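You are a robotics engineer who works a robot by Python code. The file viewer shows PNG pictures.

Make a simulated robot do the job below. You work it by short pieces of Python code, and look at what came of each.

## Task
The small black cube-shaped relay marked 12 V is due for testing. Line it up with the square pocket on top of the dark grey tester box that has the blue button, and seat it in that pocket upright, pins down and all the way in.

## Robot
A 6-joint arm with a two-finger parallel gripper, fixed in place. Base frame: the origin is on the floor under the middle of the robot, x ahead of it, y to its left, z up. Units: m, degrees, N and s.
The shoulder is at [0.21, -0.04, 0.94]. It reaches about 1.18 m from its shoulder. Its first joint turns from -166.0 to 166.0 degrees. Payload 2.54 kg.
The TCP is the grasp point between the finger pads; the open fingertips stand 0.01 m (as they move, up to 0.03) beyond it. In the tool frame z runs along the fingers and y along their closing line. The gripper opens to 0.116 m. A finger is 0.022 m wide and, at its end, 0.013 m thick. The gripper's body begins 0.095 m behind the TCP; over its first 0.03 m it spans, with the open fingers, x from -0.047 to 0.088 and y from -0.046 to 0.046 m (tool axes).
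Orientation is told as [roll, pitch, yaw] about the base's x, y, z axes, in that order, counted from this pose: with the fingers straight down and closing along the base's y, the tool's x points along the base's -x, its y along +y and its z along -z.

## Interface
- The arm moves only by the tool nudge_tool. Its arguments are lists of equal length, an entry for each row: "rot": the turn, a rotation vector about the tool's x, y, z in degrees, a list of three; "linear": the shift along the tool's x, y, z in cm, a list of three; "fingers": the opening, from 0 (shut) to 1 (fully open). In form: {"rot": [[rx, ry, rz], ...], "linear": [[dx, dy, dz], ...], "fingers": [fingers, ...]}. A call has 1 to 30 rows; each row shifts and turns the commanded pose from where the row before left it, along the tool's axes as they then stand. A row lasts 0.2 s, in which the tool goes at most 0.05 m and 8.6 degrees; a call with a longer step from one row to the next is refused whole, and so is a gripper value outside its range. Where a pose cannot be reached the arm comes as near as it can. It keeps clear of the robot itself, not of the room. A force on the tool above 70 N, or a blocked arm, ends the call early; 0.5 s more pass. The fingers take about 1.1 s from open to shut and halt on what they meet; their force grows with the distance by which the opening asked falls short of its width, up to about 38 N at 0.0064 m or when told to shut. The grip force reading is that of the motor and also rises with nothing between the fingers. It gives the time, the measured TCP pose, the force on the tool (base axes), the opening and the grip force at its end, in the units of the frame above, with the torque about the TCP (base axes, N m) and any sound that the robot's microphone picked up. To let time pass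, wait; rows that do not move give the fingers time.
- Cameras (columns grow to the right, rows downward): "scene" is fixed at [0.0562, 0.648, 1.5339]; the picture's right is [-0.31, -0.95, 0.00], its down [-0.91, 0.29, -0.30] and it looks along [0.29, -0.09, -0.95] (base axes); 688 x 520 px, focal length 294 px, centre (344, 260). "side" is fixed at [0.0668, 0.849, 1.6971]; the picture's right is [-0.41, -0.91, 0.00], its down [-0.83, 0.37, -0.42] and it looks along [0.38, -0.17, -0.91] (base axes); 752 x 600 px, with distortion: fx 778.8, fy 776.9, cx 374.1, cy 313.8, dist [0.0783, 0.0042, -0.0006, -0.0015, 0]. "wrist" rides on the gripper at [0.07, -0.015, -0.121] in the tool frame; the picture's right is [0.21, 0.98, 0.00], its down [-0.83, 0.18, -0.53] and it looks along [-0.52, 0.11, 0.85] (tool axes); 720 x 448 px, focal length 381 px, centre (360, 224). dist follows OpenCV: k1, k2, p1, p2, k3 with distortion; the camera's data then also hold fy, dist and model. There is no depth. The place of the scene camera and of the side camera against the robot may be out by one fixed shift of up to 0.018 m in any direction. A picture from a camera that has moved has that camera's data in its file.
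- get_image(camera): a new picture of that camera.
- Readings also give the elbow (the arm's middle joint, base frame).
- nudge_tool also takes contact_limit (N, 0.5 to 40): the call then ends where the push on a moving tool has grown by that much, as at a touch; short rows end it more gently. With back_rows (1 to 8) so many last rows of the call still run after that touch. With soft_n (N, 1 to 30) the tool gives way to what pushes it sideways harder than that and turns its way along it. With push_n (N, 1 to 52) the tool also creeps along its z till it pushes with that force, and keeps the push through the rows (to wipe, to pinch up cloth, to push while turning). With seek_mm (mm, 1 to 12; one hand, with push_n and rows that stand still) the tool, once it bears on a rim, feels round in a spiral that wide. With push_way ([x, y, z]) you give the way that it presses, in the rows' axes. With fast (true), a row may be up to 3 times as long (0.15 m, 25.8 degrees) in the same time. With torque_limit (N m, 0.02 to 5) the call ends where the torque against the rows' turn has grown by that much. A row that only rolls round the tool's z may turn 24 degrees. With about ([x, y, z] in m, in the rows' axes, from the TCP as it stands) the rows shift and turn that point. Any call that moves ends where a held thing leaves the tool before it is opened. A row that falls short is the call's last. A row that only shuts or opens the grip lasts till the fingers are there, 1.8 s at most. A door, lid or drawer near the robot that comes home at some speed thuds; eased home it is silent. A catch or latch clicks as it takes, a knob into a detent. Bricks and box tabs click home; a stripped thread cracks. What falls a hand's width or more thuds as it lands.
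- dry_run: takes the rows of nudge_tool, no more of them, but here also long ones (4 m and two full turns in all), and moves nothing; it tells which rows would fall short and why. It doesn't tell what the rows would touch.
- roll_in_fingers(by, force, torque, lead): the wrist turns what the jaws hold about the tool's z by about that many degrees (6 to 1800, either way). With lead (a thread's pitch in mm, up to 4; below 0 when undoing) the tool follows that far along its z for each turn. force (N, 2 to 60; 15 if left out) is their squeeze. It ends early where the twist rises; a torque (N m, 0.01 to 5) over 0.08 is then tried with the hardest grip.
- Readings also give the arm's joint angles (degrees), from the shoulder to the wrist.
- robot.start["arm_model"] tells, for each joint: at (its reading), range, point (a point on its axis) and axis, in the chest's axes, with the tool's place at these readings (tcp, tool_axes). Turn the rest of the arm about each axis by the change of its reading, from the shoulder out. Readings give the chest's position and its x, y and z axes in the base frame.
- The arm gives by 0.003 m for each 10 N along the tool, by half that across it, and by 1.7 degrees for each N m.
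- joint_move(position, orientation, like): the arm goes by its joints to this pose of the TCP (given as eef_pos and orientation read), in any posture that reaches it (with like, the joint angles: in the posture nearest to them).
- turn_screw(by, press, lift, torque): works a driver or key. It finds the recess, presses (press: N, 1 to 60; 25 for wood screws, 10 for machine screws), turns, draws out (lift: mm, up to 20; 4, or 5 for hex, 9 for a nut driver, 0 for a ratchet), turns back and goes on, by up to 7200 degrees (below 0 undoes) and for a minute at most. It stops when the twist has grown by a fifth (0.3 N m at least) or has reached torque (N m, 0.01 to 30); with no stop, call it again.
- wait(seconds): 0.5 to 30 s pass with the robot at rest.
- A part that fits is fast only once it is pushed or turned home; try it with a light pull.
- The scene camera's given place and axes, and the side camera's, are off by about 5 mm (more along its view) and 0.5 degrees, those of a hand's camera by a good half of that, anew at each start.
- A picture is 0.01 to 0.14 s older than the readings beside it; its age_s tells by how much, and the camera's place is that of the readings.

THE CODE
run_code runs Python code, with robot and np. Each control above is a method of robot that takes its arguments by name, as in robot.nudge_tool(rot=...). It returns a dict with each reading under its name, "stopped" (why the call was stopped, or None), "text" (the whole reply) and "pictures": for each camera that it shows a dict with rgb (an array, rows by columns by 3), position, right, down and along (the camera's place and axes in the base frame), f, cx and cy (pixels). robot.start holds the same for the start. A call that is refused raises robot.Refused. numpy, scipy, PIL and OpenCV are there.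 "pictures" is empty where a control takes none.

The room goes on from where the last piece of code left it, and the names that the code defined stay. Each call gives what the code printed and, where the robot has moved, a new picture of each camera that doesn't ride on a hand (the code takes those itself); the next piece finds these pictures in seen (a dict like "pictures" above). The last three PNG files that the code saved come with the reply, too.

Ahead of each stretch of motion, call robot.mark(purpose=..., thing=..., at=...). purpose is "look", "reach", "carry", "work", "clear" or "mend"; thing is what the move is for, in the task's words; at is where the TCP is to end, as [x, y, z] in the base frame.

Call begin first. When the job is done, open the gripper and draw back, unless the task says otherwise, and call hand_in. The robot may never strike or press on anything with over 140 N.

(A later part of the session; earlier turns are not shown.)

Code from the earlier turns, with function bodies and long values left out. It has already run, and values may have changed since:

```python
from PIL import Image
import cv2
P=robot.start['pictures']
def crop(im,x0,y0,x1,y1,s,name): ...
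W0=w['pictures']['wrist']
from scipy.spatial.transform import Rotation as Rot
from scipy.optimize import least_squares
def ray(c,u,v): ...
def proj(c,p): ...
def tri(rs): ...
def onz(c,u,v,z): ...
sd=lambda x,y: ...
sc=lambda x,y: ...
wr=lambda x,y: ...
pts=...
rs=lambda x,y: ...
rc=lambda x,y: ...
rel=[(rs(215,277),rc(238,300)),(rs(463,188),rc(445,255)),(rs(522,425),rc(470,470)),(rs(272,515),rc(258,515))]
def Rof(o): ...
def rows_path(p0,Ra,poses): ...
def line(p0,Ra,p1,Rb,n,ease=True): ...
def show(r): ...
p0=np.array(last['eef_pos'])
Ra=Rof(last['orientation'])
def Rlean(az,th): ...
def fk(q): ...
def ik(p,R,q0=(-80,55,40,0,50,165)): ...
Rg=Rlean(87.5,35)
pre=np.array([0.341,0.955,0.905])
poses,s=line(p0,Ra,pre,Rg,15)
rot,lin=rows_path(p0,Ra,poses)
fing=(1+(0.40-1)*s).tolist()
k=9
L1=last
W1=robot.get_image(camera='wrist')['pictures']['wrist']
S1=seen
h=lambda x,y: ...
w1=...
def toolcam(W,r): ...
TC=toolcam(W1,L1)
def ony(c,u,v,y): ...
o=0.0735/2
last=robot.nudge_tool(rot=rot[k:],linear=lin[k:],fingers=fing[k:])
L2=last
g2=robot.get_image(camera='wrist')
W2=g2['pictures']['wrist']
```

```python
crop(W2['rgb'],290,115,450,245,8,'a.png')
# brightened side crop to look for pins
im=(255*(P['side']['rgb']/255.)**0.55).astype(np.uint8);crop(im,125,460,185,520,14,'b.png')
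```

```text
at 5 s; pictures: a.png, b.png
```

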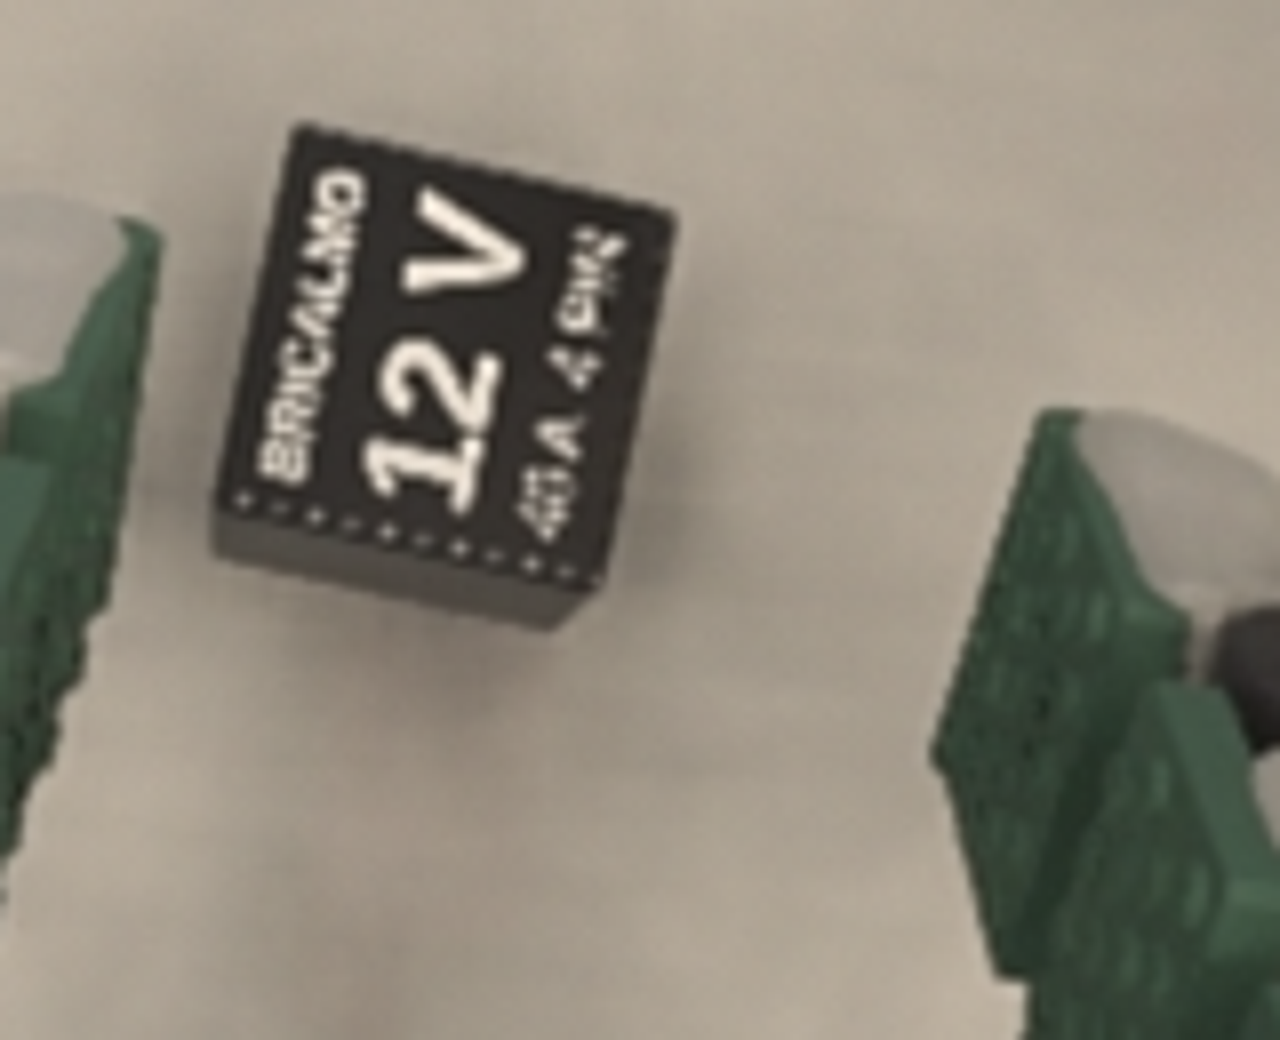

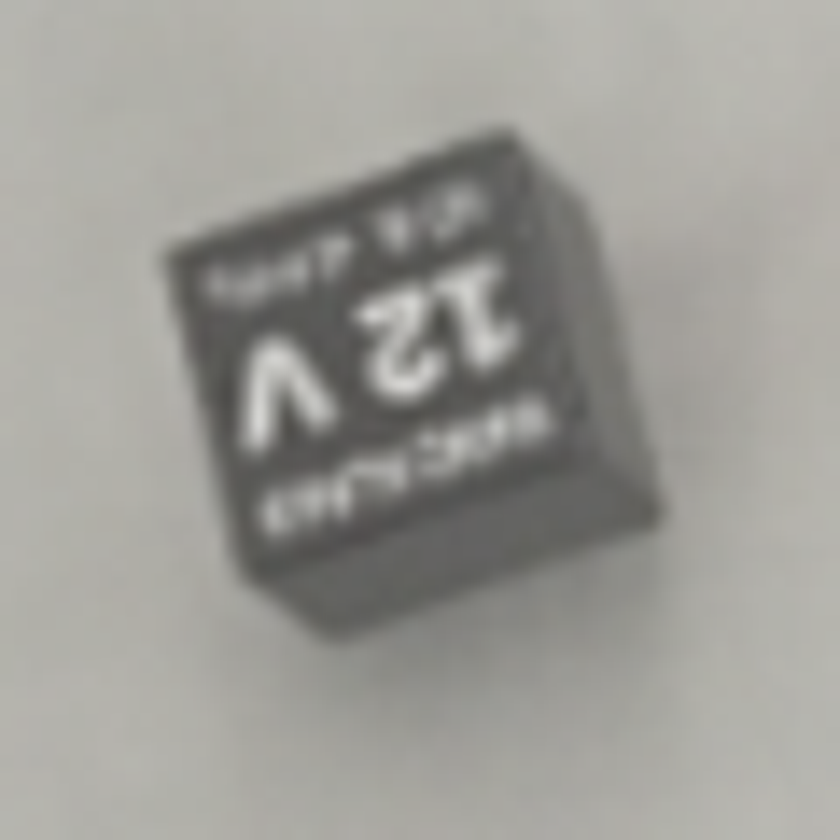

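```python
a2=lambda x,y:(290+x/8,115+y/8)
a1=lambda x,y:(240+x/5,135+y/5)
s14=lambda x,y:(125+x/14,460+y/14)
obs={}
for k_,(a,b,c) in pts.items(): obs[k_]={'side':a,'scene':b,'W0':c}
for k_,v in {'boxFL':a1(1056,682),'boxFR':a1(682,1065),'boxNR':a1(33,518),'boxNL':a1(452,76),'pFL':a1(592,427),'pFR':a1(443,584),'pNR':a1(281,439),'pNL':a1(437,277),'screw':a1(99,374)}.items(): obs[k_]['W1']=v
obs['padL']={'side':sd(419,632),'scene':sc(381,606),'W0':wr(634,386),'W1':a1(467,378)}
obs['padF']={'side':sd(442,578),'scene':sc(413,558),'W0':wr(565,422),'W1':a1(468,453)}
obs['padN']={'side':sd(477,652),'W0':wr(618,333),'W1':a1(390,380)}
obs['button']={'side':sd(435,353),'scene':sc(418,350),'W0':wr(445,628),'W1':a1(588,711)}
obs['rFL']={'side':s14(160,250),'scene':rel[0][1],'W2':a2(682,211)}
obs['rFR']={'side':s14(510,122),'scene':rel[1][1],'W2':a2(604,590)}
obs['rNR']={'side':s14(590,455),'scene':rel[2][1],'W2':a2(213,500)}
obs['rNL']={'side':s14(243,582),'scene':rel[3][1],'W2':a2(293,119)}
obs['rFRb']={'side':s14(590,198),'W2':a2(553,633)}
obs['rNRb']={'side':s14(668,522),'W2':a2(210,553)}
obs['key1']={'side':(51,396),'scene':(143.5,234.5),'W2':h(1174,184)}
obs['key2']={'side':(63,455),'scene':(144.5,260.5),'W2':h(969,128)}
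obs['plscrew']={'scene':(195,345),'W2':h(102,274)}
cams={'side':P['side'],'scene':P['scene'],'W0':W0,'W1':W1,'W2':W2}
def pert(c,x):
    M=np.column_stack([c['right'],c['down'],c['along']]);d=dict(c)
    d['position']=c['position']+M@x[:3];M2=M@Rot.from_rotvec(x[3:6]).as_matrix()
    d['right'],d['down'],d['along']=M2.T;return d
def BA():
    names=list(obs);ws=[c for c in cams if c[0]=='W']
    X0=np.concatenate([np.zeros(18+6*len(ws))]+[tri([ray(cams[c],*uv) for c,uv in obs[n].items()])[0] for n in names])
    no=18+6*len(ws)
    def cs(X):
        C={'side':pert(cams['side'],X[:6]),'scene':pert(cams['scene'],X[6:12])}
        for i,wn in enumerate(ws): C[wn]=pert(cams[wn],X[12:18]+X[18+6*i:24+6*i])
        return C
    def f(X):
        C=cs(X);r=[];Q=dict(zip(names,X[no:].reshape(-1,3)))
        for n in names:
            for c,uv in obs[n].items(): r+=list((proj(C[c],Q[n])-uv)/(0.8 if n[:3] in('key','pls') else 0.4))
        sg=lambda a,b:np.r_[[a]*3,[np.radians(b)]*3]
        r+=list(X[:6]/sg(.01,.5))+list(X[6:12]/sg(.01,.5))+list(X[12:18]/sg(.0025,.3))
        for i in range(len(ws)): r+=list(X[18+6*i:24+6*i]/sg(.0007,.1))
        for grp in (['boxFL','boxFR','boxNR','boxNL','pFL','pFR','pNR','pNL'],['rFL','rFR','rNR','rNL']):
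            z=np.array([Q[n][2] for n in grp]);r+=list((z-z.mean())/0.0002)
        return np.array(r)
    s=least_squares(f,X0,x_scale=0.001)
    return cs(s.x),dict(zip(names,s.x[no:].reshape(-1,3))),s
C,Q,sol=BA();print(sol.cost,sol.x[:36].reshape(-1,6))
for n,p in Q.items(): print(n,p)
def sq(q):
    q=np.array(q);print('centre',q.mean(0),[(round(np.linalg.norm(q[(i+1)%4]-q[i])*1000,1),round((np.degrees(np.arctan2(*(q[(i+1)%4]-q[i])[1::-1]))+45)%90-45,1)) for i in range(4)])
sq([Q[n] for n in ('rFL','rFR','rNR','rNL')]);sq([Q[n] for n in ('pFL','pFR','pNR','pNL')])
for Wc in (W2,C['W2']):
    TC=toolcam(Wc,L2);o=0.0458/2
    print(TC['position'],ony(TC,*a2(1040,410),o),ony(TC,*a2(930,757),o),ony(TC,*a2(163,238),-o),ony(TC,*a2(1135,615),o),ony(TC,*a2(997,975),o))
```

```text
15.930545510589173 [[ 0.0061  0.001   0.009   0.0007  0.0001  0.0006]
 [ 0.0062  0.0056 -0.0015 -0.0051 -0.0017 -0.0013]
 [ 0.      0.0029  0.0004  0.0012 -0.0038  0.0026]
 [ 0.0001  0.0002 -0.0004 -0.0003  0.0003  0.    ]
 [-0.     -0.      0.0004  0.0007 -0.0006  0.    ]
 [-0.0001  0.     -0.     -0.0003 -0.0001  0.0002]]
boxFL [0.479  0.7534 0.8422]
boxFR [0.4792 0.6643 0.8421]
boxNR [0.3406 0.6643 0.842 ]
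boxNL [0.3402 0.7528 0.8421]
pFL [0.3916 0.7303 0.8422]
pFR [0.3918 0.6972 0.8421]
pNR [0.3586 0.6972 0.8421]
pNL [0.3586 0.7303 0.8421]
screw [0.3355 0.6809 0.8076]
padL [0.3752 0.7222 0.8288]
padF [0.3838 0.7136 0.829 ]
padN [0.3668 0.7136 0.8284]
button [0.4202 0.6986 0.8498]
rFL [0.351  0.9961 0.8408]
rFR [0.3493 0.9693 0.8409]
rNR [0.3222 0.9713 0.8409]
rNL [0.3239 0.9978 0.8408]
rFRb [0.3485 0.9688 0.8178]
rNRb [0.3222 0.9713 0.8154]
key1 [0.4964 1.064  0.8076]
key2 [0.421 1.069 0.808]
plscrew [0.1708 0.9752 0.8127]
centre [0.3366 0.9836 0.8409] [(np.float64(26.8), np.float64(-3.8)), (np.float64(27.2), np.float64(-4.2)), (np.float64(26.6), np.float64(-3.7)), (np.float64(27.2), np.float64(-3.6))]
centre [0.3752 0.7137 0.8421] [(np.float64(33.1), np.float64(0.4)), (np.float64(33.2), np.float64(-0.0)), (np.float64(33.0), np.float64(-0.0)), (np.float64(33.0), np.float64(0.0))]
[ 0.0698 -0.0161 -0.1218] [0.0114 0.0229 0.0276] [-0.0098  0.0229  0.0267] [ 0.0178 -0.0229  0.0099] [0.0134 0.0229 0.0002] [-0.0074  0.0229  0.0015]
[ 0.0672 -0.0156 -0.1231] [0.0087 0.0229 0.0265] [-0.0127  0.0229  0.026 ] [ 0.015  -0.0229  0.0097] [ 0.0108  0.0229 -0.001 ] [-0.0102  0.0229  0.0005]
at 5 s; pictures: none, as the robot has not moved
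```

```python
def go(p1,Rb=None,n=4,f0=None,f1=None,**kw):
    global last
    pa=np.array(last['eef_pos']);Rc=Rof(last['orientation'])
    poses,s=line(pa,Rc,p1,Rc if Rb is None else Rb,n)
    rot,lin=rows_path(pa,Rc,poses)
    f0=f1 if f0 is None else f0
    last=robot.nudge_tool(rot=rot,linear=lin,fingers=(f0+(f1-f0)*s).tolist(),**kw);show(last);return last
G=[0.3364,0.9757,0.8594]
robot.mark(purpose='reach',thing='12 V relay',at=G)
L3=go(G,n=5,f0=0.40,f1=0.35)
W3=robot.get_image(camera='wrist')['pictures']['wrist'];crop(W3['rgb'],290,115,450,245,8,'a.png')
```

```text
{'stopped': None, 'time': 6.3, 'eef_pos': [0.3376, 0.9762, 0.8592], 'orientation': [0.0, 34.8, -91.6], 'contact_force': [0.0, 0.1, 0.3], 'ft_torque': [0.0, 0.01, -0.01], 'opening': 0.0401, 'gripper_force': 0.0, 'joint angles': [-82.0, 62.8, 0.0, 101.6, 4.4, 55.1, 172.3]}
at 6 s; pictures: scene, side, a.png
```

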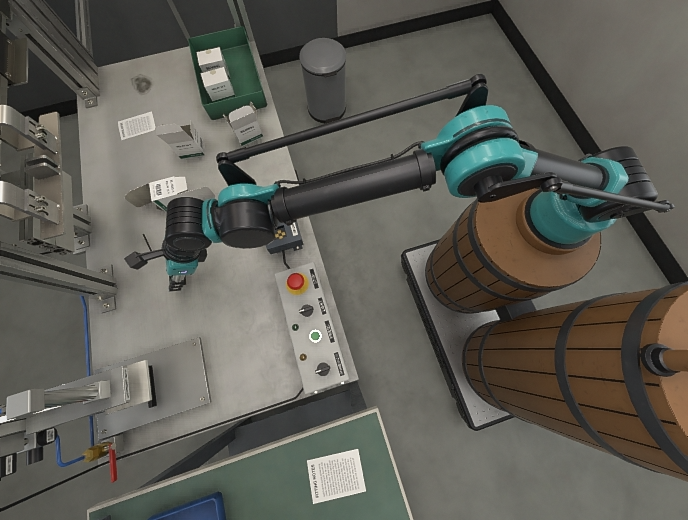

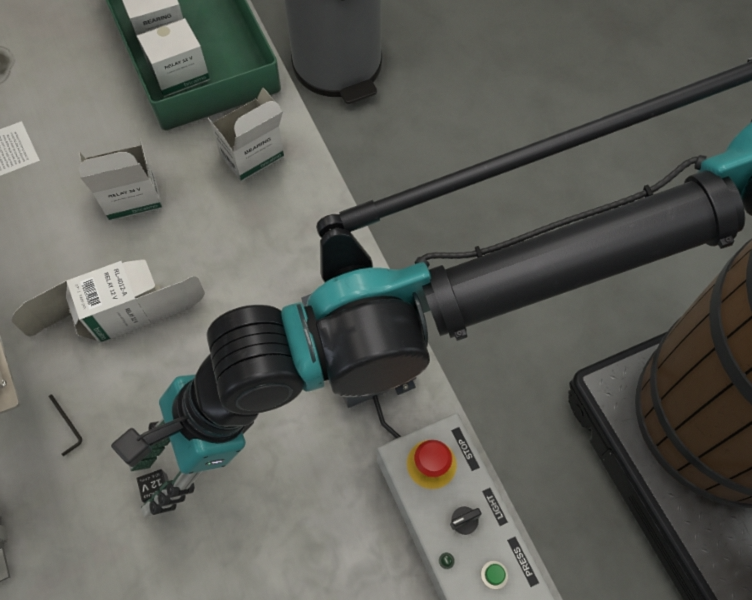

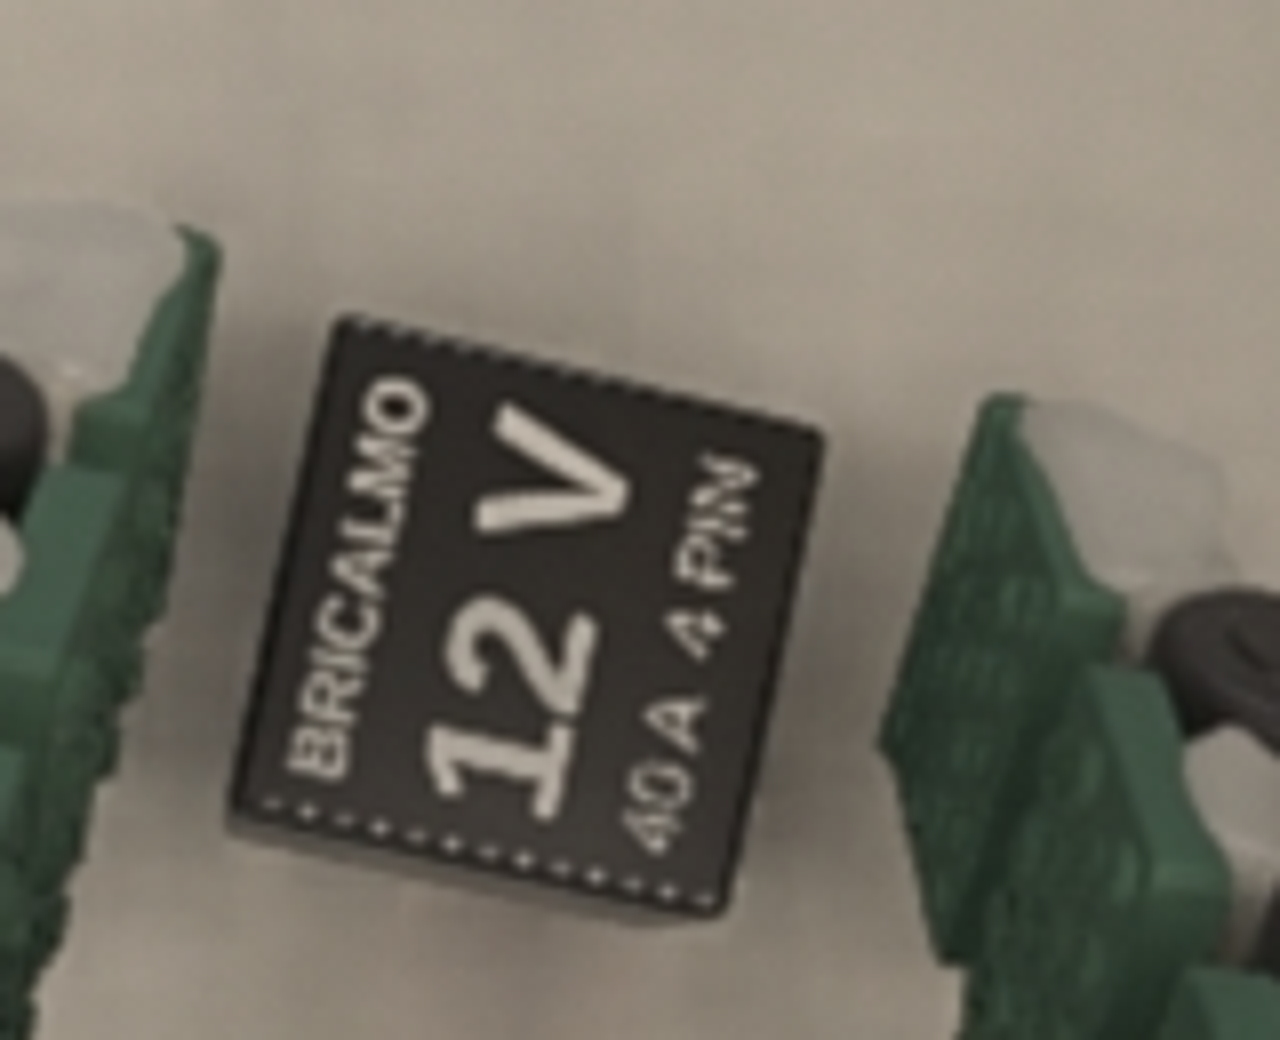

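```python
# precise scale between the two views of the relay's label
def rect(W,cen,z,half=0.02,res=0.0001):
    n=int(2*half/res);xs=cen[0]+(np.arange(n)+.5)*res-half;ys=cen[1]-(np.arange(n)+.5)*res+half
    X,Y=np.meshgrid(xs,ys);q=np.stack([X,Y,np.full_like(X,z)],-1)-W['position']
    d=q@W['along'];u=W['cx']+W['f']*(q@W['right'])/d-.5;v=W['cy']+W['f']*(q@W['down'])/d-.5
    return cv2.remap(W['rgb'],u.astype('f4'),v.astype('f4'),cv2.INTER_CUBIC)
HE=sol.x[12:18].copy()
A=rect(pert(W2,HE),[.3366,.9836],.841);B=rect(pert(W3,HE),[.3366,.9836],.841)
Image.fromarray(np.hstack([A,B])).save('a.png')
ga,gb=[cv2.GaussianBlur(cv2.cvtColor(i,cv2.COLOR_RGB2GRAY).astype('f4'),(0,0),3) for i in (A,B)]
m=np.zeros(ga.shape,'u1');m[80:320,80:320]=255
cc,M=cv2.findTransformECC(ga,gb,np.eye(2,3,dtype='f4'),cv2.MOTION_AFFINE,(3,200,1e-6),m,5);sB=np.sqrt(np.linalg.det(M[:,:2]));print(cc,M,sB)
h2,h3=pert(W2,HE)['position'][2],pert(W3,HE)['position'][2]
zt=least_squares(lambda z:((h3-.841)/(h3-z))/((h2-.841)/(h2-z))-sB,[.84]).x;print('top z',zt,h2,h3)
cams['W3']=W3
for n,v in dict(rFL=a2(830,430),rFR=a2(724,924),rNR=a2(224,810),rNL=a2(334,308)).items(): obs[n]['W3']=v
C,Q,sol=BA();print(sol.cost,sol.x[12:18]);sq([Q[n] for n in ('rFL','rFR','rNR','rNL')]);sq([Q[n] for n in ('pFL','pFR','pNR','pNL')])
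TC=toolcam(C['W3'],L3);R3=Rof(L3['orientation'])
for uv in (a2(985,395),a2(878,745)):
    t=ony(TC,*uv,0.02005);print(t,L3['eef_pos']+R3@t)
print('relay in tool',R3.T@(np.mean([Q[n] for n in ('rFL','rFR','rNR','rNL')],0)-L3['eef_pos']))
```

```text
0.9707422381200748 [[ 0.9913  0.0012  6.8638]
 [-0.0001  0.9946 -9.3822]] 0.99297035
top z [0.8359] 1.0460136764678647 0.9995150118587364
17.604539612632443 [ 0.      0.0029  0.0005  0.0016 -0.0036  0.0031]
centre [0.3369 0.9842 0.8406] [(np.float64(27.0), np.float64(-3.9)), (np.float64(27.0), np.float64(-4.2)), (np.float64(26.8), np.float64(-3.7)), (np.float64(27.2), np.float64(-3.9))]
centre [0.3752 0.7139 0.8419] [(np.float64(33.1), np.float64(0.3)), (np.float64(33.2), np.float64(-0.1)), (np.float64(33.1), np.float64(-0.0)), (np.float64(33.0), np.float64(0.0))]
[0.0111 0.02   0.0248] [0.3583 0.9989 0.8451]
[-0.0102  0.02    0.0245] [0.3578 0.9812 0.8333]
relay in tool [-0.0041 -0.001   0.0198]
at 6 s; pictures: a.png
```

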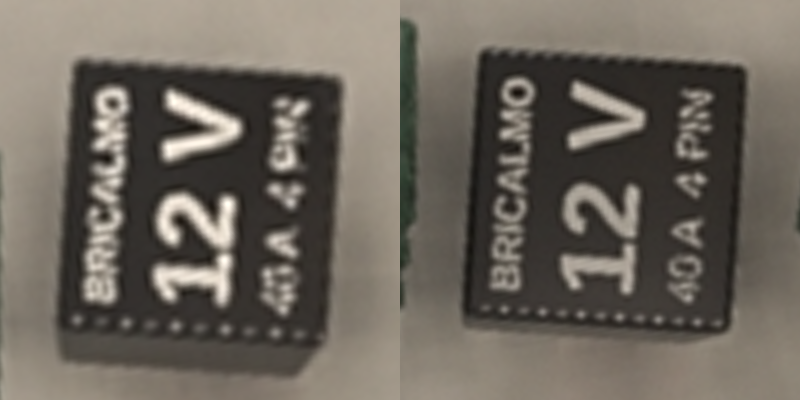

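```python
def rect2(W,cen,z,half=0.02,res=0.0001,mask=None):
    n=int(round(2*half/res));xs=cen[0]+(np.arange(n)+.5)*res-half;ys=cen[1]-(np.arange(n)+.5)*res+half
    X,Y=np.meshgrid(xs,ys);q=np.stack([X,Y,np.full_like(X,z)],-1)-W['position']
    d=q@W['along'];x=(q@W['right'])/d;y=(q@W['down'])/d
    if 'dist' in W:
        k1,k2,p1,p2,k3=W['dist'];r2=x*x+y*y;kk=1+k1*r2+k2*r2*r2
        x,y=x*kk+2*p1*x*y+p2*(r2+2*x*x),y*kk+p1*(r2+2*y*y)+2*p2*x*y
    u=W['cx']+W['f']*x-.5;v=W['cy']+W.get('fy',W['f'])*y-.5
    return cv2.remap(W['rgb'] if mask is None else mask,u.astype('f4'),v.astype('f4'),cv2.INTER_CUBIC if mask is None else cv2.INTER_NEAREST)
gr=lambda i,s:cv2.GaussianBlur(cv2.cvtColor(i,cv2.COLOR_RGB2GRAY).astype('f4'),(0,0),s)
cen=[.3369,.9842]
B=rect2(C['W3'],cen,.8406)
for im in (P['side']['rgb'],S1['side']['rgb']):
    cc_=dict(C['side']);cc_['rgb']=im;A=rect2(cc_,cen,.8406)
    for sg in (6,8):
        m=np.zeros((400,400),'u1');m[80:320,80:320]=255
        cc,M=cv2.findTransformECC(gr(A,3),gr(B,sg),np.eye(2,3,dtype='f4'),cv2.MOTION_AFFINE,(3,200,1e-6),m,1);s_=np.sqrt(np.linalg.det(M[:,:2]))
        print(round(cc,3),M.ravel(),'top z',C['W3']['position'][2]-(C['W3']['position'][2]-.8406)/s_)
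Image.fromarray(np.hstack([A,B])).resize((1600,800)).save('a.png')
# bench height from W2/W3
for z in (0.795,0.80,0.805):
    ims=[rect2(pert(Wc,HE),[.44,1.04],z,half=.07,res=.0004) for Wc in (W2,W3)]
    hp=lambda i:np.log(gr(i,1.5)+1)-np.log(gr(i,12)+1)
    m=np.zeros((350,350),'u1');m[70:260,60:330]=255
    cc,M=cv2.findTransformECC(hp(ims[0]),hp(ims[1]),np.eye(2,3,dtype='f4'),cv2.MOTION_TRANSLATION,(3,200,1e-6),m,1);print(z,cc,M[:,2]*.4)
TCn=toolcam(W3,L3)
tips={116.1:((207,144),(511,204)),73.5:(a1(172,28),(420+260/8,160+130/8)),45.8:(a2(163,236),a2(1040,410)),40.1:(a2(222,245),a2(985,395))}
for dl in (0,1,2):
    out=[]
    for o,(l,r) in tips.items():
        f=lambda x:np.r_[proj(TCn,[x[0],x[1]-(o+dl)/2000,x[2]])-l,proj(TCn,[x[0],x[1]+(o+dl)/2000,x[2]])-r]
        out.append(least_squares(f,[0,0,.02]).x*1000)
    print(dl,np.round(out,1).tolist())
print(TCn['position'])
crop(seen['side']['rgb'],110,420,230,540,8,'b.png');crop(W3['rgb'],0,0,720,448,2,'c.png')
```

```text
0.959 [ 0.9825 -0.0009  4.4729 -0.0008  0.9865  3.7376] top z 0.8380955809274074
0.963 [ 0.9821 -0.001   4.5826 -0.0016  0.9879  3.7965] top z 0.8381842324958357
0.959 [ 0.9822 -0.0011  4.5615 -0.0004  0.9865  3.7064] top z 0.8380700358724522
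0.962 [ 0.9819 -0.001   4.6295 -0.0015  0.9883  3.7409] top z 0.8382019998666723
0.795 0.9943336407868226 [ 1.4441 -0.7092]
0.8 0.9950168866971912 [ 0.8608 -0.7716]
0.805 0.9952191981522849 [ 0.2679 -0.8273]
0 [[13.0, 0.0, 8.2], [13.8, -0.0, 22.1], [14.3, -0.0, 24.6], [14.0, 0.1, 25.7]]
1 [[12.5, 0.2, 9.4], [13.0, 0.2, 24.1], [13.0, 0.3, 27.8], [12.6, 0.4, 29.4]]
2 [[12.0, 0.3, 10.5], [12.3, 0.4, 26.1], [11.8, 0.6, 31.0], [11.2, 0.8, 33.1]]
[ 0.0713 -0.0152 -0.1219]
at 6 s; pictures: a.png, b.png, c.png
```

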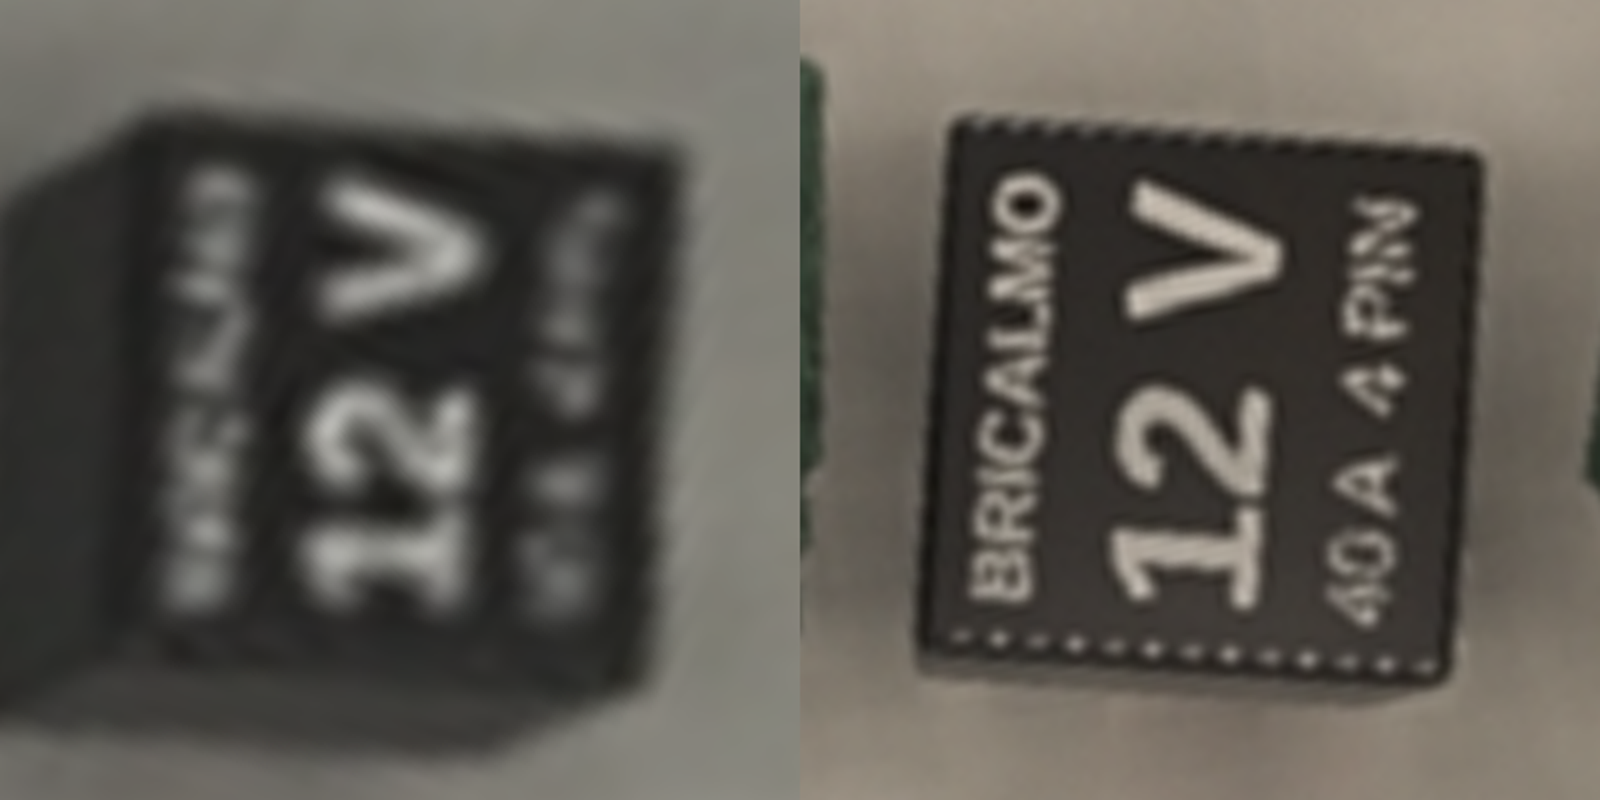

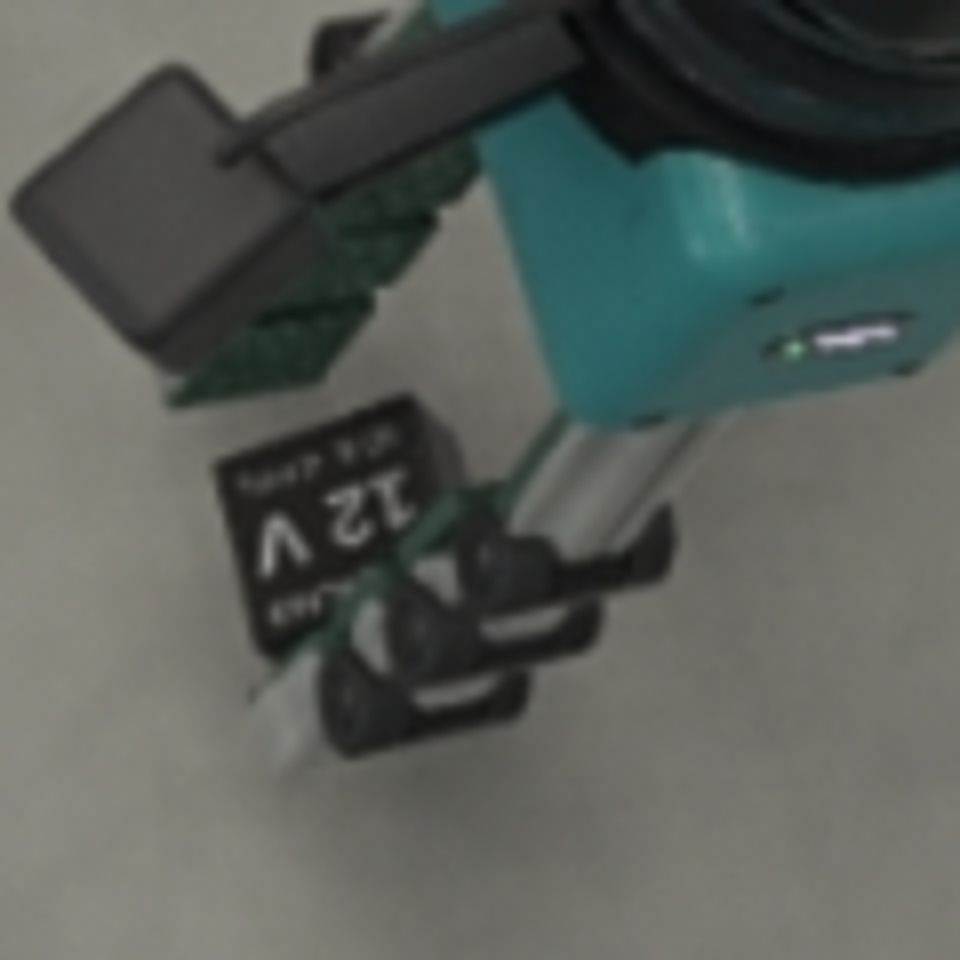

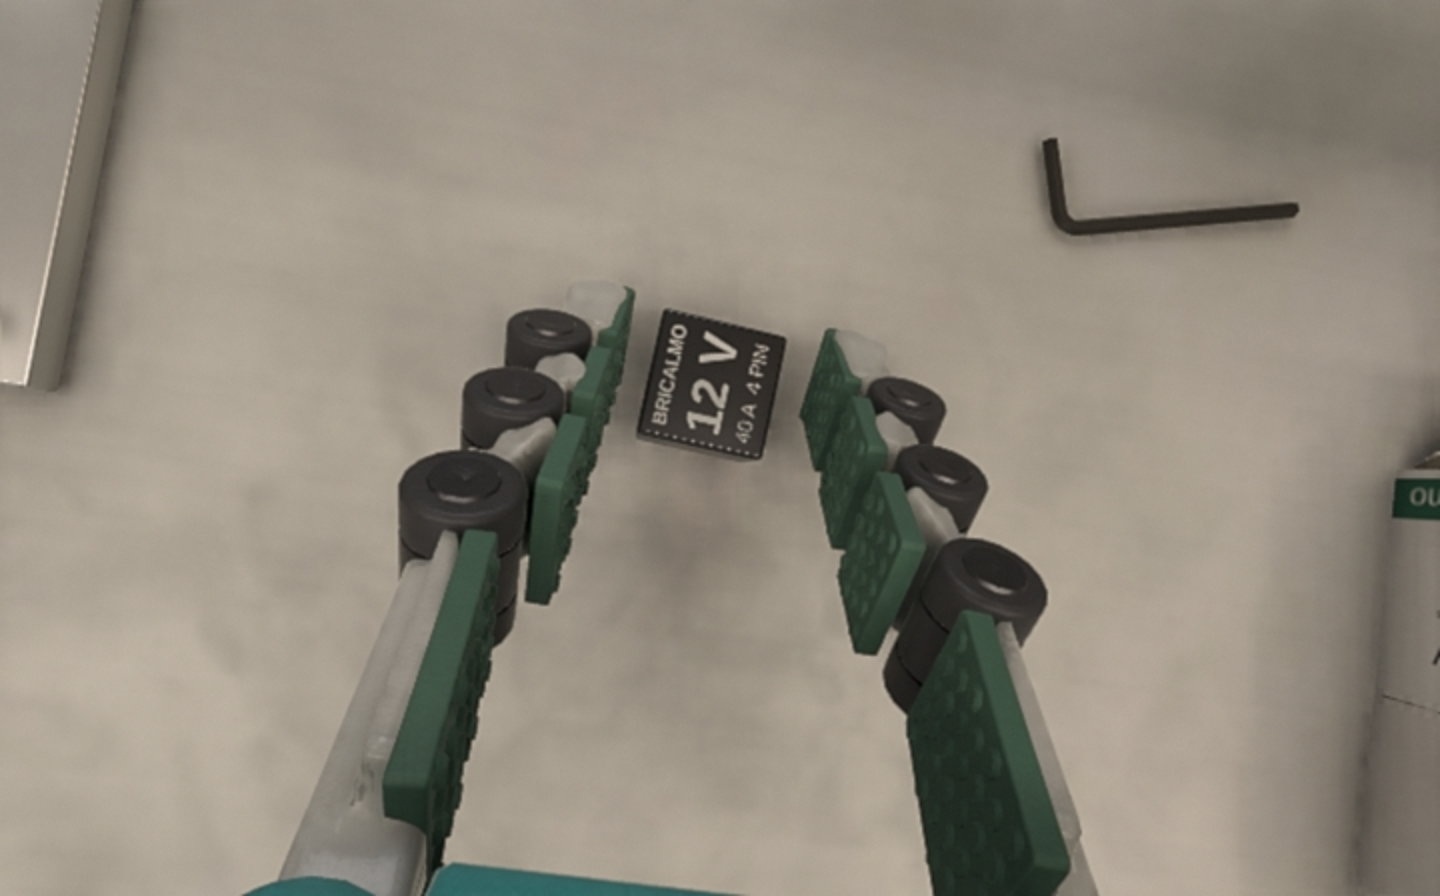

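```python
R3=Rof(last['orientation']);d=R3.T@np.array([-0.0008,0,-0.0025])*100
robot.mark(purpose='reach',thing='12 V relay',at=[0.3368,0.9762,0.8567])
Z=[0,0,0]
last=robot.nudge_tool(rot=[Z]*4,linear=[d.tolist(),Z,Z,Z],fingers=[0.32,0.27,0.21,0.15]);show(last);L4=last
W4=robot.get_image(camera='wrist')['pictures']['wrist'];crop(W4['rgb'],290,115,450,245,8,'a.png')
```

```text
{'stopped': None, 'time': 7.9, 'eef_pos': [0.3371, 0.9751, 0.8564], 'orientation': [0.0, 35.1, -91.7], 'contact_force': [-0.5, 0.2, -0.5], 'ft_torque': [-0.02, -0.01, -0.01], 'opening': 0.028, 'gripper_force': 35.6, 'joint angles': [-82.0, 62.7, 0.0, 102.2, 4.4, 55.0, 172.3]}
at 8 s; pictures: scene, side, a.png
```

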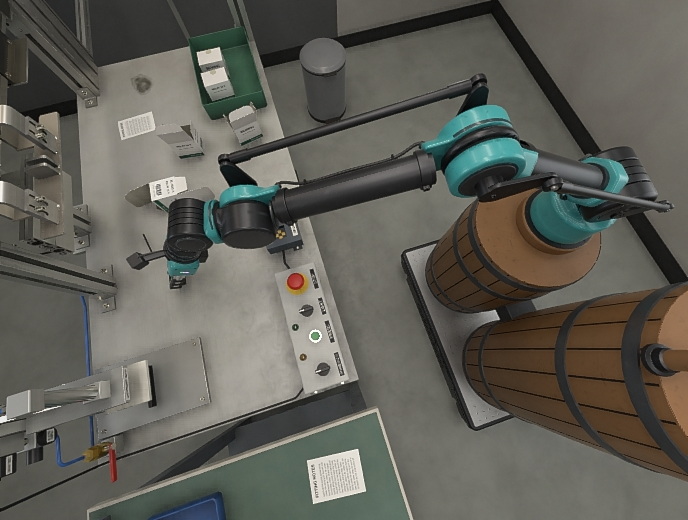

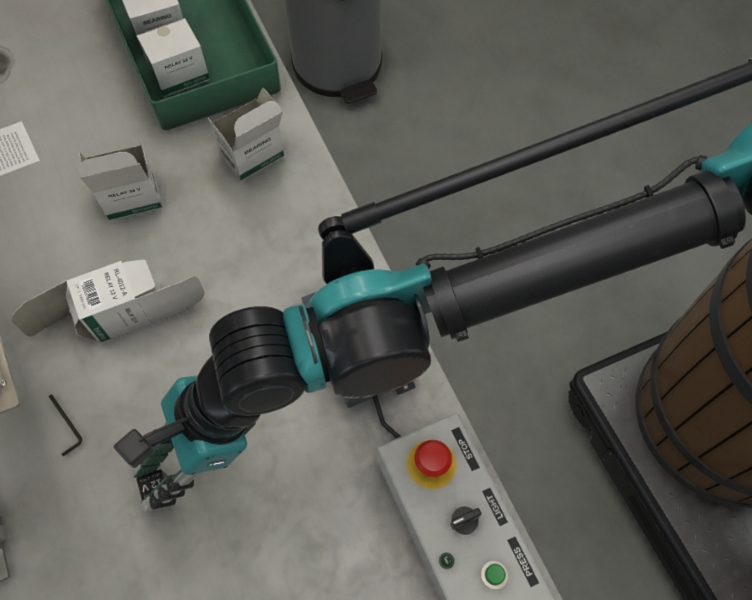

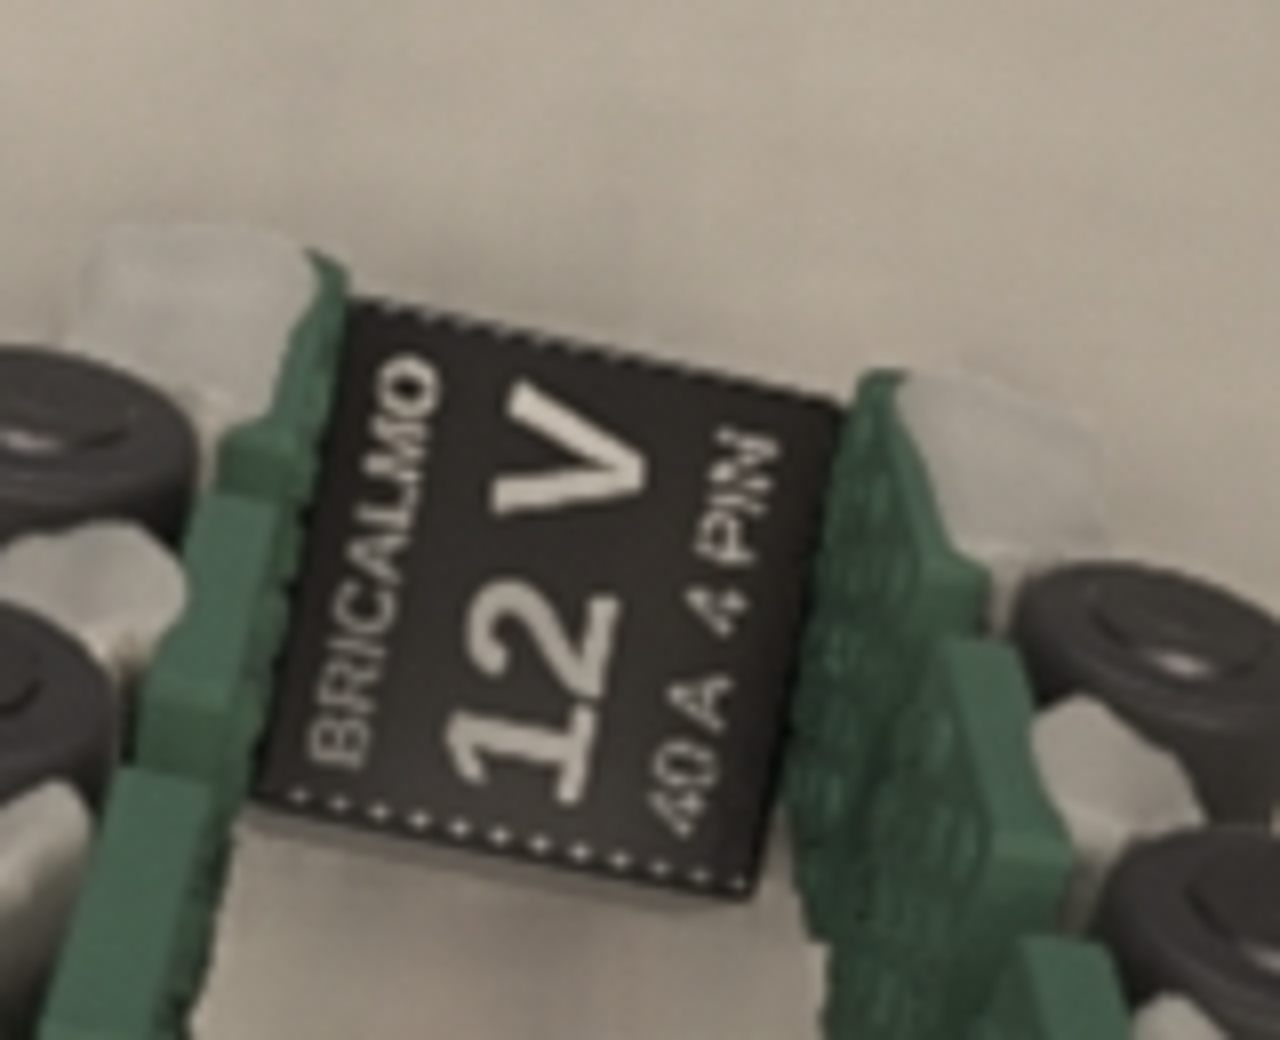

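```python
HE=sol.x[12:18].copy()
W4c=pert(W4,HE);R4=Rof(L4['orientation']);p4=np.array(L4['eef_pos'])
rc4=[a2(853,405),a2(751,903),a2(243,793),a2(347,293)]
q=np.array([onz(W4c,*uv,0.837) for uv in rc4]);sq(q)
off=R4.T@(q.mean(0)-p4);print('relay top in tool',off)
Rp=Rlean(90.3,35.1)
pc=np.array([0.3752,0.7139,0.8419])
hover=np.array([pc[0],pc[1],0.837+0.055])-Rp@off;print(hover)
ctrl=np.array([p4,p4+[0,-0.01,0.095],hover+[0,0.03,0.055],hover])
t=np.linspace(0,1,400)[:,None];Bz=(1-t)**3*ctrl[0]+3*(1-t)**2*t*ctrl[1]+3*(1-t)*t**2*ctrl[2]+t**3*ctrl[3]
al=np.r_[0,np.cumsum(np.linalg.norm(np.diff(Bz,axis=0),axis=1))]
wv=np.array([.3,.55,.8,1,1,1,1,1,1,.8,.55,.3]);s=np.cumsum(wv)/wv.sum()
rv=Rot.from_matrix(R4.T@Rp).as_rotvec()
poses=[(np.array([np.interp(u*al[-1],al,Bz[:,i]) for i in range(3)]),R4@Rot.from_rotvec(rv*u).as_matrix()) for u in s]
print(np.array([p for p,_ in poses]))
rot,lin=rows_path(p4,R4,poses)
dr=robot.dry_run(rot=rot,linear=lin,fingers=[0.15]*len(rot))['text'];print(dr)
if 'every row is in reach' in dr:
    robot.mark(purpose='carry',thing='12 V relay',at=hover.tolist())
    last=robot.nudge_tool(rot=rot,linear=lin,fingers=[0.15]*len(rot));show(last);L5=last
    W5=robot.get_image(camera='wrist')['pictures']['wrist'];crop(W5['rgb'],290,115,450,245,8,'a.png');crop(W5['rgb'],0,0,720,448,2,'c.png')
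```

```text
centre [0.3363 0.9846 0.837 ] [(np.float64(27.2), np.float64(-3.5)), (np.float64(27.3), np.float64(-3.5)), (np.float64(26.8), np.float64(-3.1)), (np.float64(27.5), np.float64(-2.7))]
relay top in tool [-0.0034 -0.0011  0.0213]
[0.3763 0.7044 0.9114]
[[0.3373 0.9731 0.8665]
 [0.3383 0.9653 0.8834]
 [0.3411 0.9468 0.9033]
 [0.3456 0.9178 0.9206]
 [0.3506 0.886  0.9321]
 [0.3558 0.853  0.9393]
 [0.361  0.8194 0.9428]
 [0.3662 0.7855 0.9427]
 [0.371  0.752  0.9382]
 [0.3744 0.7263 0.9297]
 [0.376  0.7107 0.9194]
 [0.3763 0.7044 0.9114]]
every row is in reach
{'stopped': None, 'time': 10.6, 'eef_pos': [0.3701, 0.7038, 0.913], 'orientation': [0.4, 35.2, -90.5], 'contact_force': [-0.1, -0.4, 0.7], 'ft_torque': [0.01, -0.02, 0.02], 'opening': 0.028, 'gripper_force': 35.6, 'joint angles': [-75.3, 26.2, 0.0, 124.5, 9.4, 55.9, 163.1]}
at 11 s; pictures: scene, side, a.png, c.png
```

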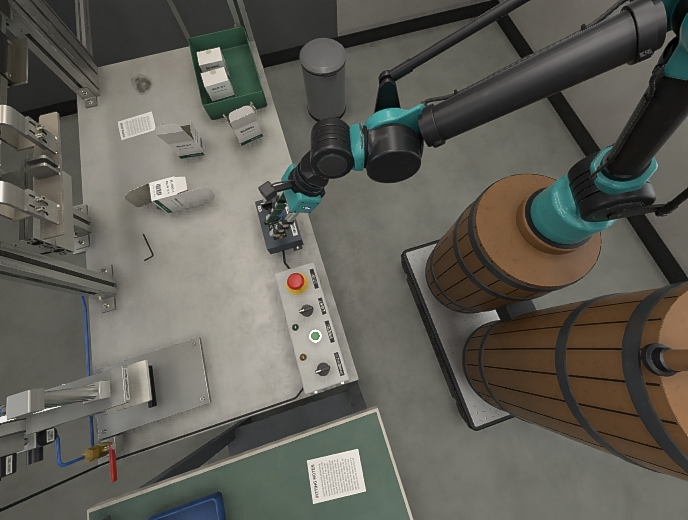

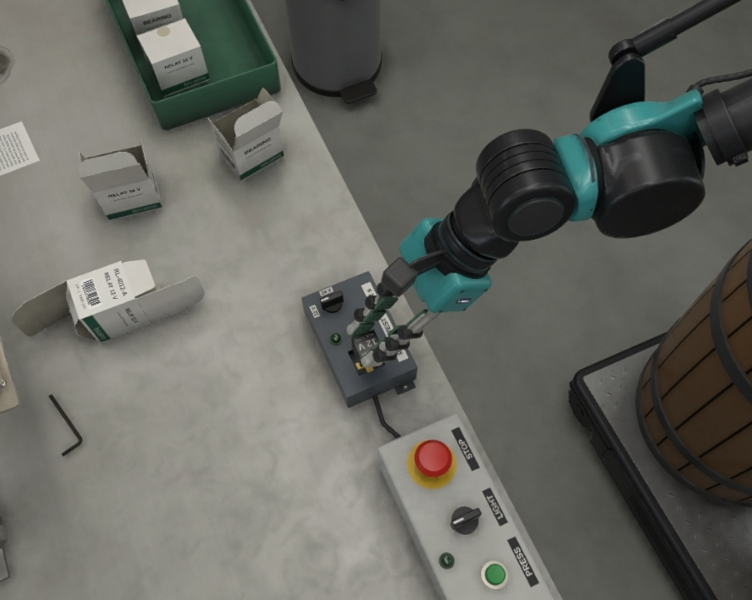

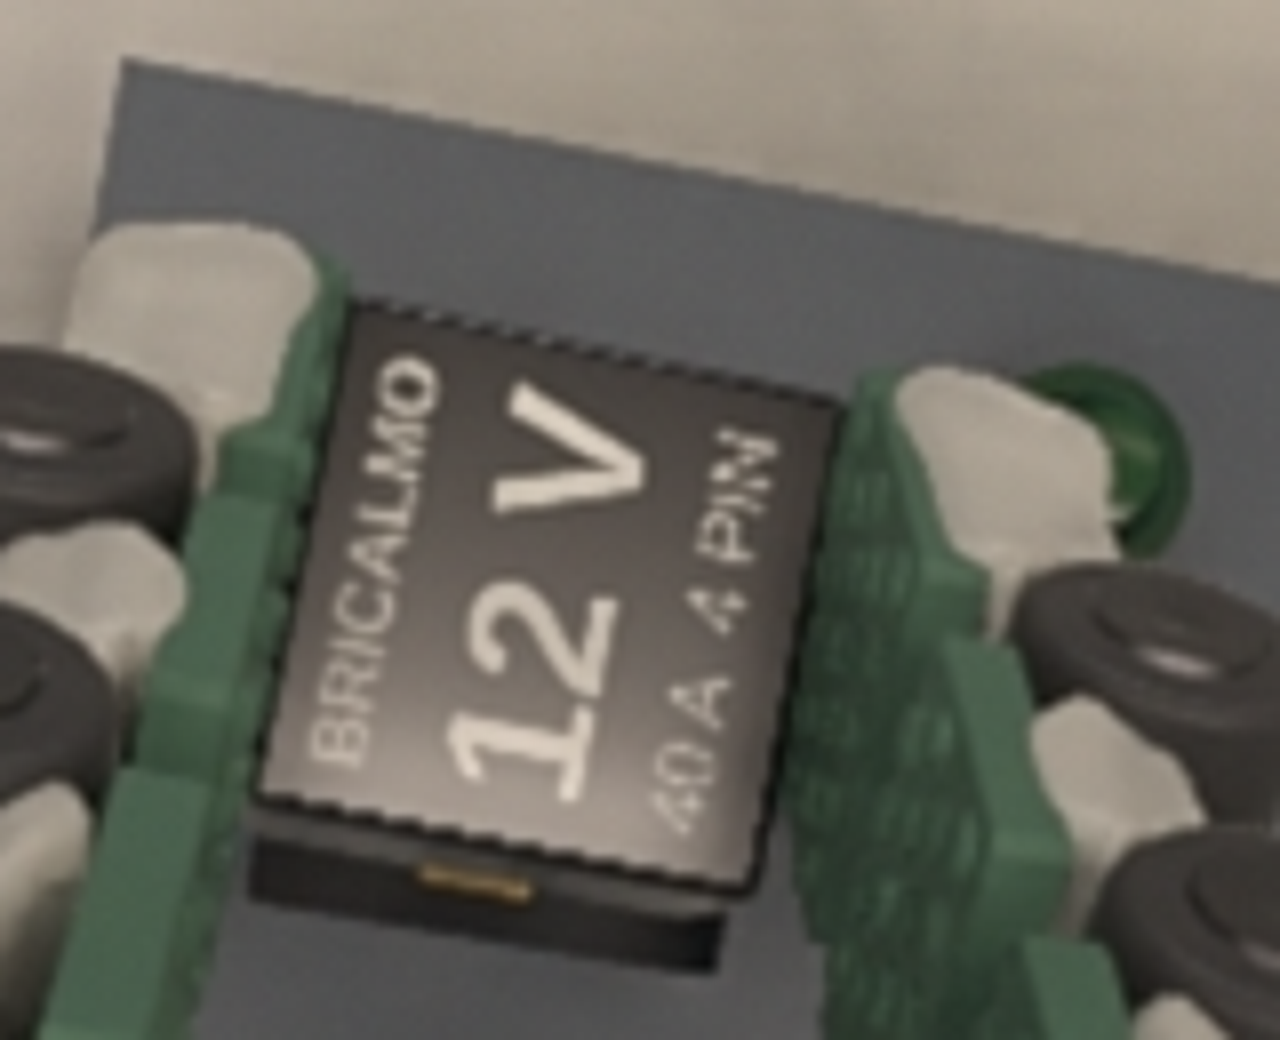

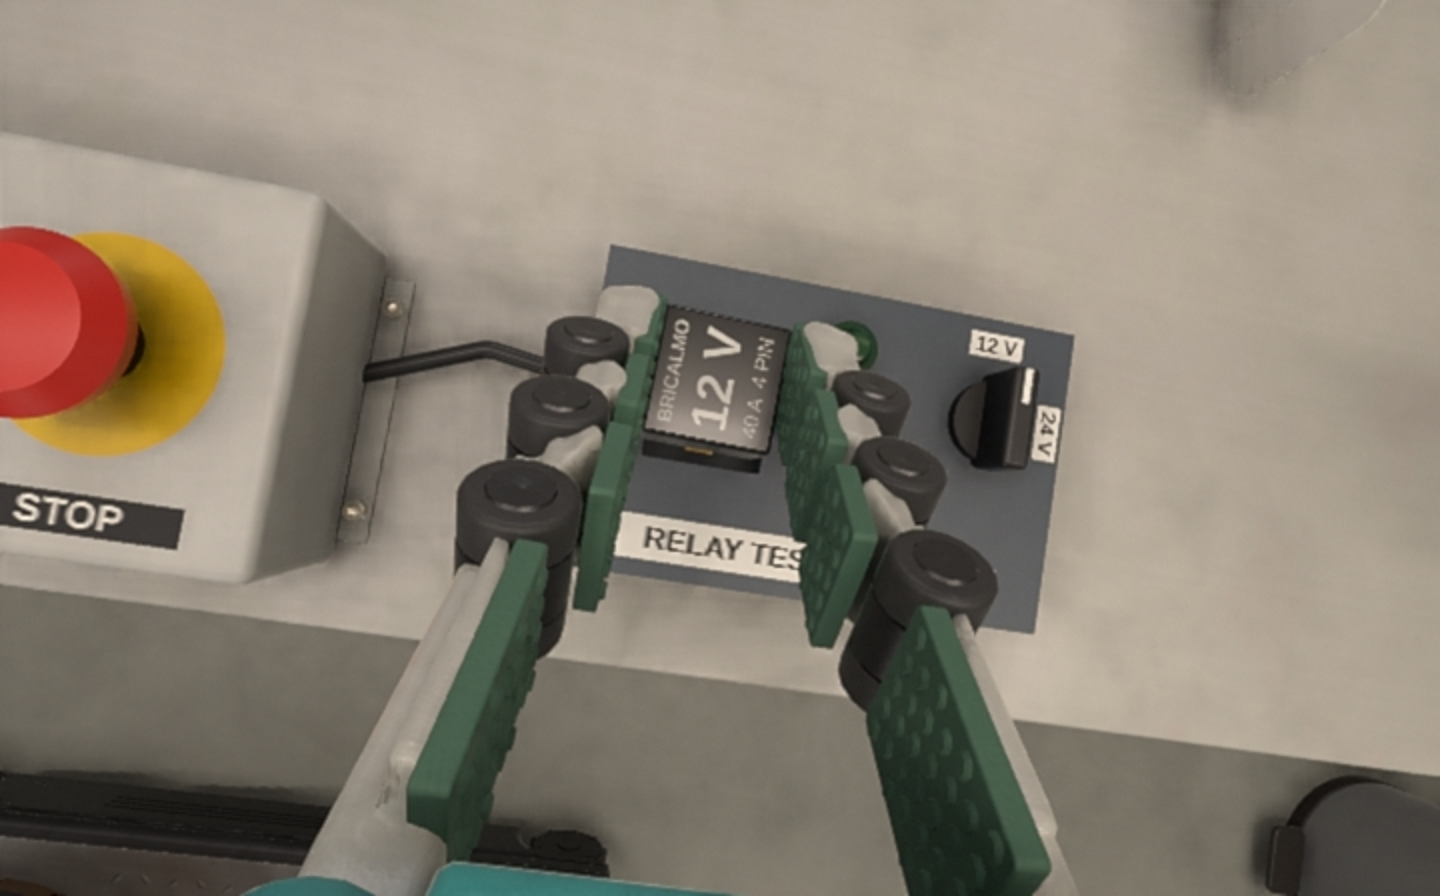

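```python
def relfit(W,ob):
    Wc=pert(W,HE)
    f=lambda x:np.r_[np.concatenate([(proj(pert(Wc,x),Q[n])-uv)/0.35 for n,uv in ob.items()]),x[:3]/0.004,x[3:]/np.radians(0.3)]
    s=least_squares(f,np.zeros(6),x_scale=.001);Wf=pert(Wc,s.x);print('fit',s.cost,s.x,Wf['position'])
    # relay rigid with the camera since the grasp
    M4=np.column_stack([W4c[a] for a in('right','down','along')]);Mf=np.column_stack([Wf[a] for a in('right','down','along')])
    T=lambda p:Wf['position']+Mf@M4.T@(p-W4c['position'])
    qq=np.array([T(p) for p in q]);sq(qq);print('body bottom',T(q.mean(0)-[0,0,.025]),'pin ends',T(q.mean(0)-[0,0,.033]),'pocket',pc)
    return Wf,qq
ob5={'boxNL':a2(121,55),'boxFL':h(1075,335),'boxFR':h(1034,634),'pFR':a2(717,975),'pNR':a2(246,897)}
Wf,qq=relfit(W5,ob5)
for n,uv in ob5.items(): print(n,onz(pert(W5,HE),*uv,.8419),Q[n])
print('relay bottom edge in W4',[onz(W4c,*uv,0.837-0.025) for uv in (a2(250,833),a2(680,915))],q)
crop(seen['side']['rgb'],320,300,420,400,9,'b.png');crop(seen['scene']['rgb'],255,205,305,255,18,'a.png')
```

```text
fit 1.5067801932504001 [ 0.0005 -0.0011  0.0009 -0.0018  0.0009 -0.0014] [0.3552 0.6901 1.0524]
centre [0.3709 0.7137 0.8938] [(np.float64(27.2), np.float64(-2.5)), (np.float64(27.3), np.float64(-2.5)), (np.float64(26.8), np.float64(-2.1)), (np.float64(27.5), np.float64(-1.7))]
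body bottom [0.371  0.7137 0.8688] pin ends [0.371  0.7137 0.8608] pocket [0.3752 0.7139 0.8419]
boxNL [0.3397 0.7526 0.8419] [0.3402 0.7531 0.8419]
boxFL [0.4791 0.7528 0.8419] [0.4792 0.7536 0.8419]
boxFR [0.4789 0.6634 0.8419] [0.4793 0.6645 0.8419]
pFR [0.3913 0.6964 0.8419] [0.3919 0.6974 0.8419]
pNR [0.3579 0.6964 0.8419] [0.3586 0.6974 0.8419]
relay bottom edge in W4 [array([0.3228, 0.9713, 0.812 ]), array([0.3494, 0.9703, 0.812 ])] [[0.3508 0.9975 0.837 ]
 [0.3492 0.9703 0.837 ]
 [0.3219 0.972  0.837 ]
 [0.3233 0.9988 0.837 ]]
at 11 s; pictures: b.png, a.png
```

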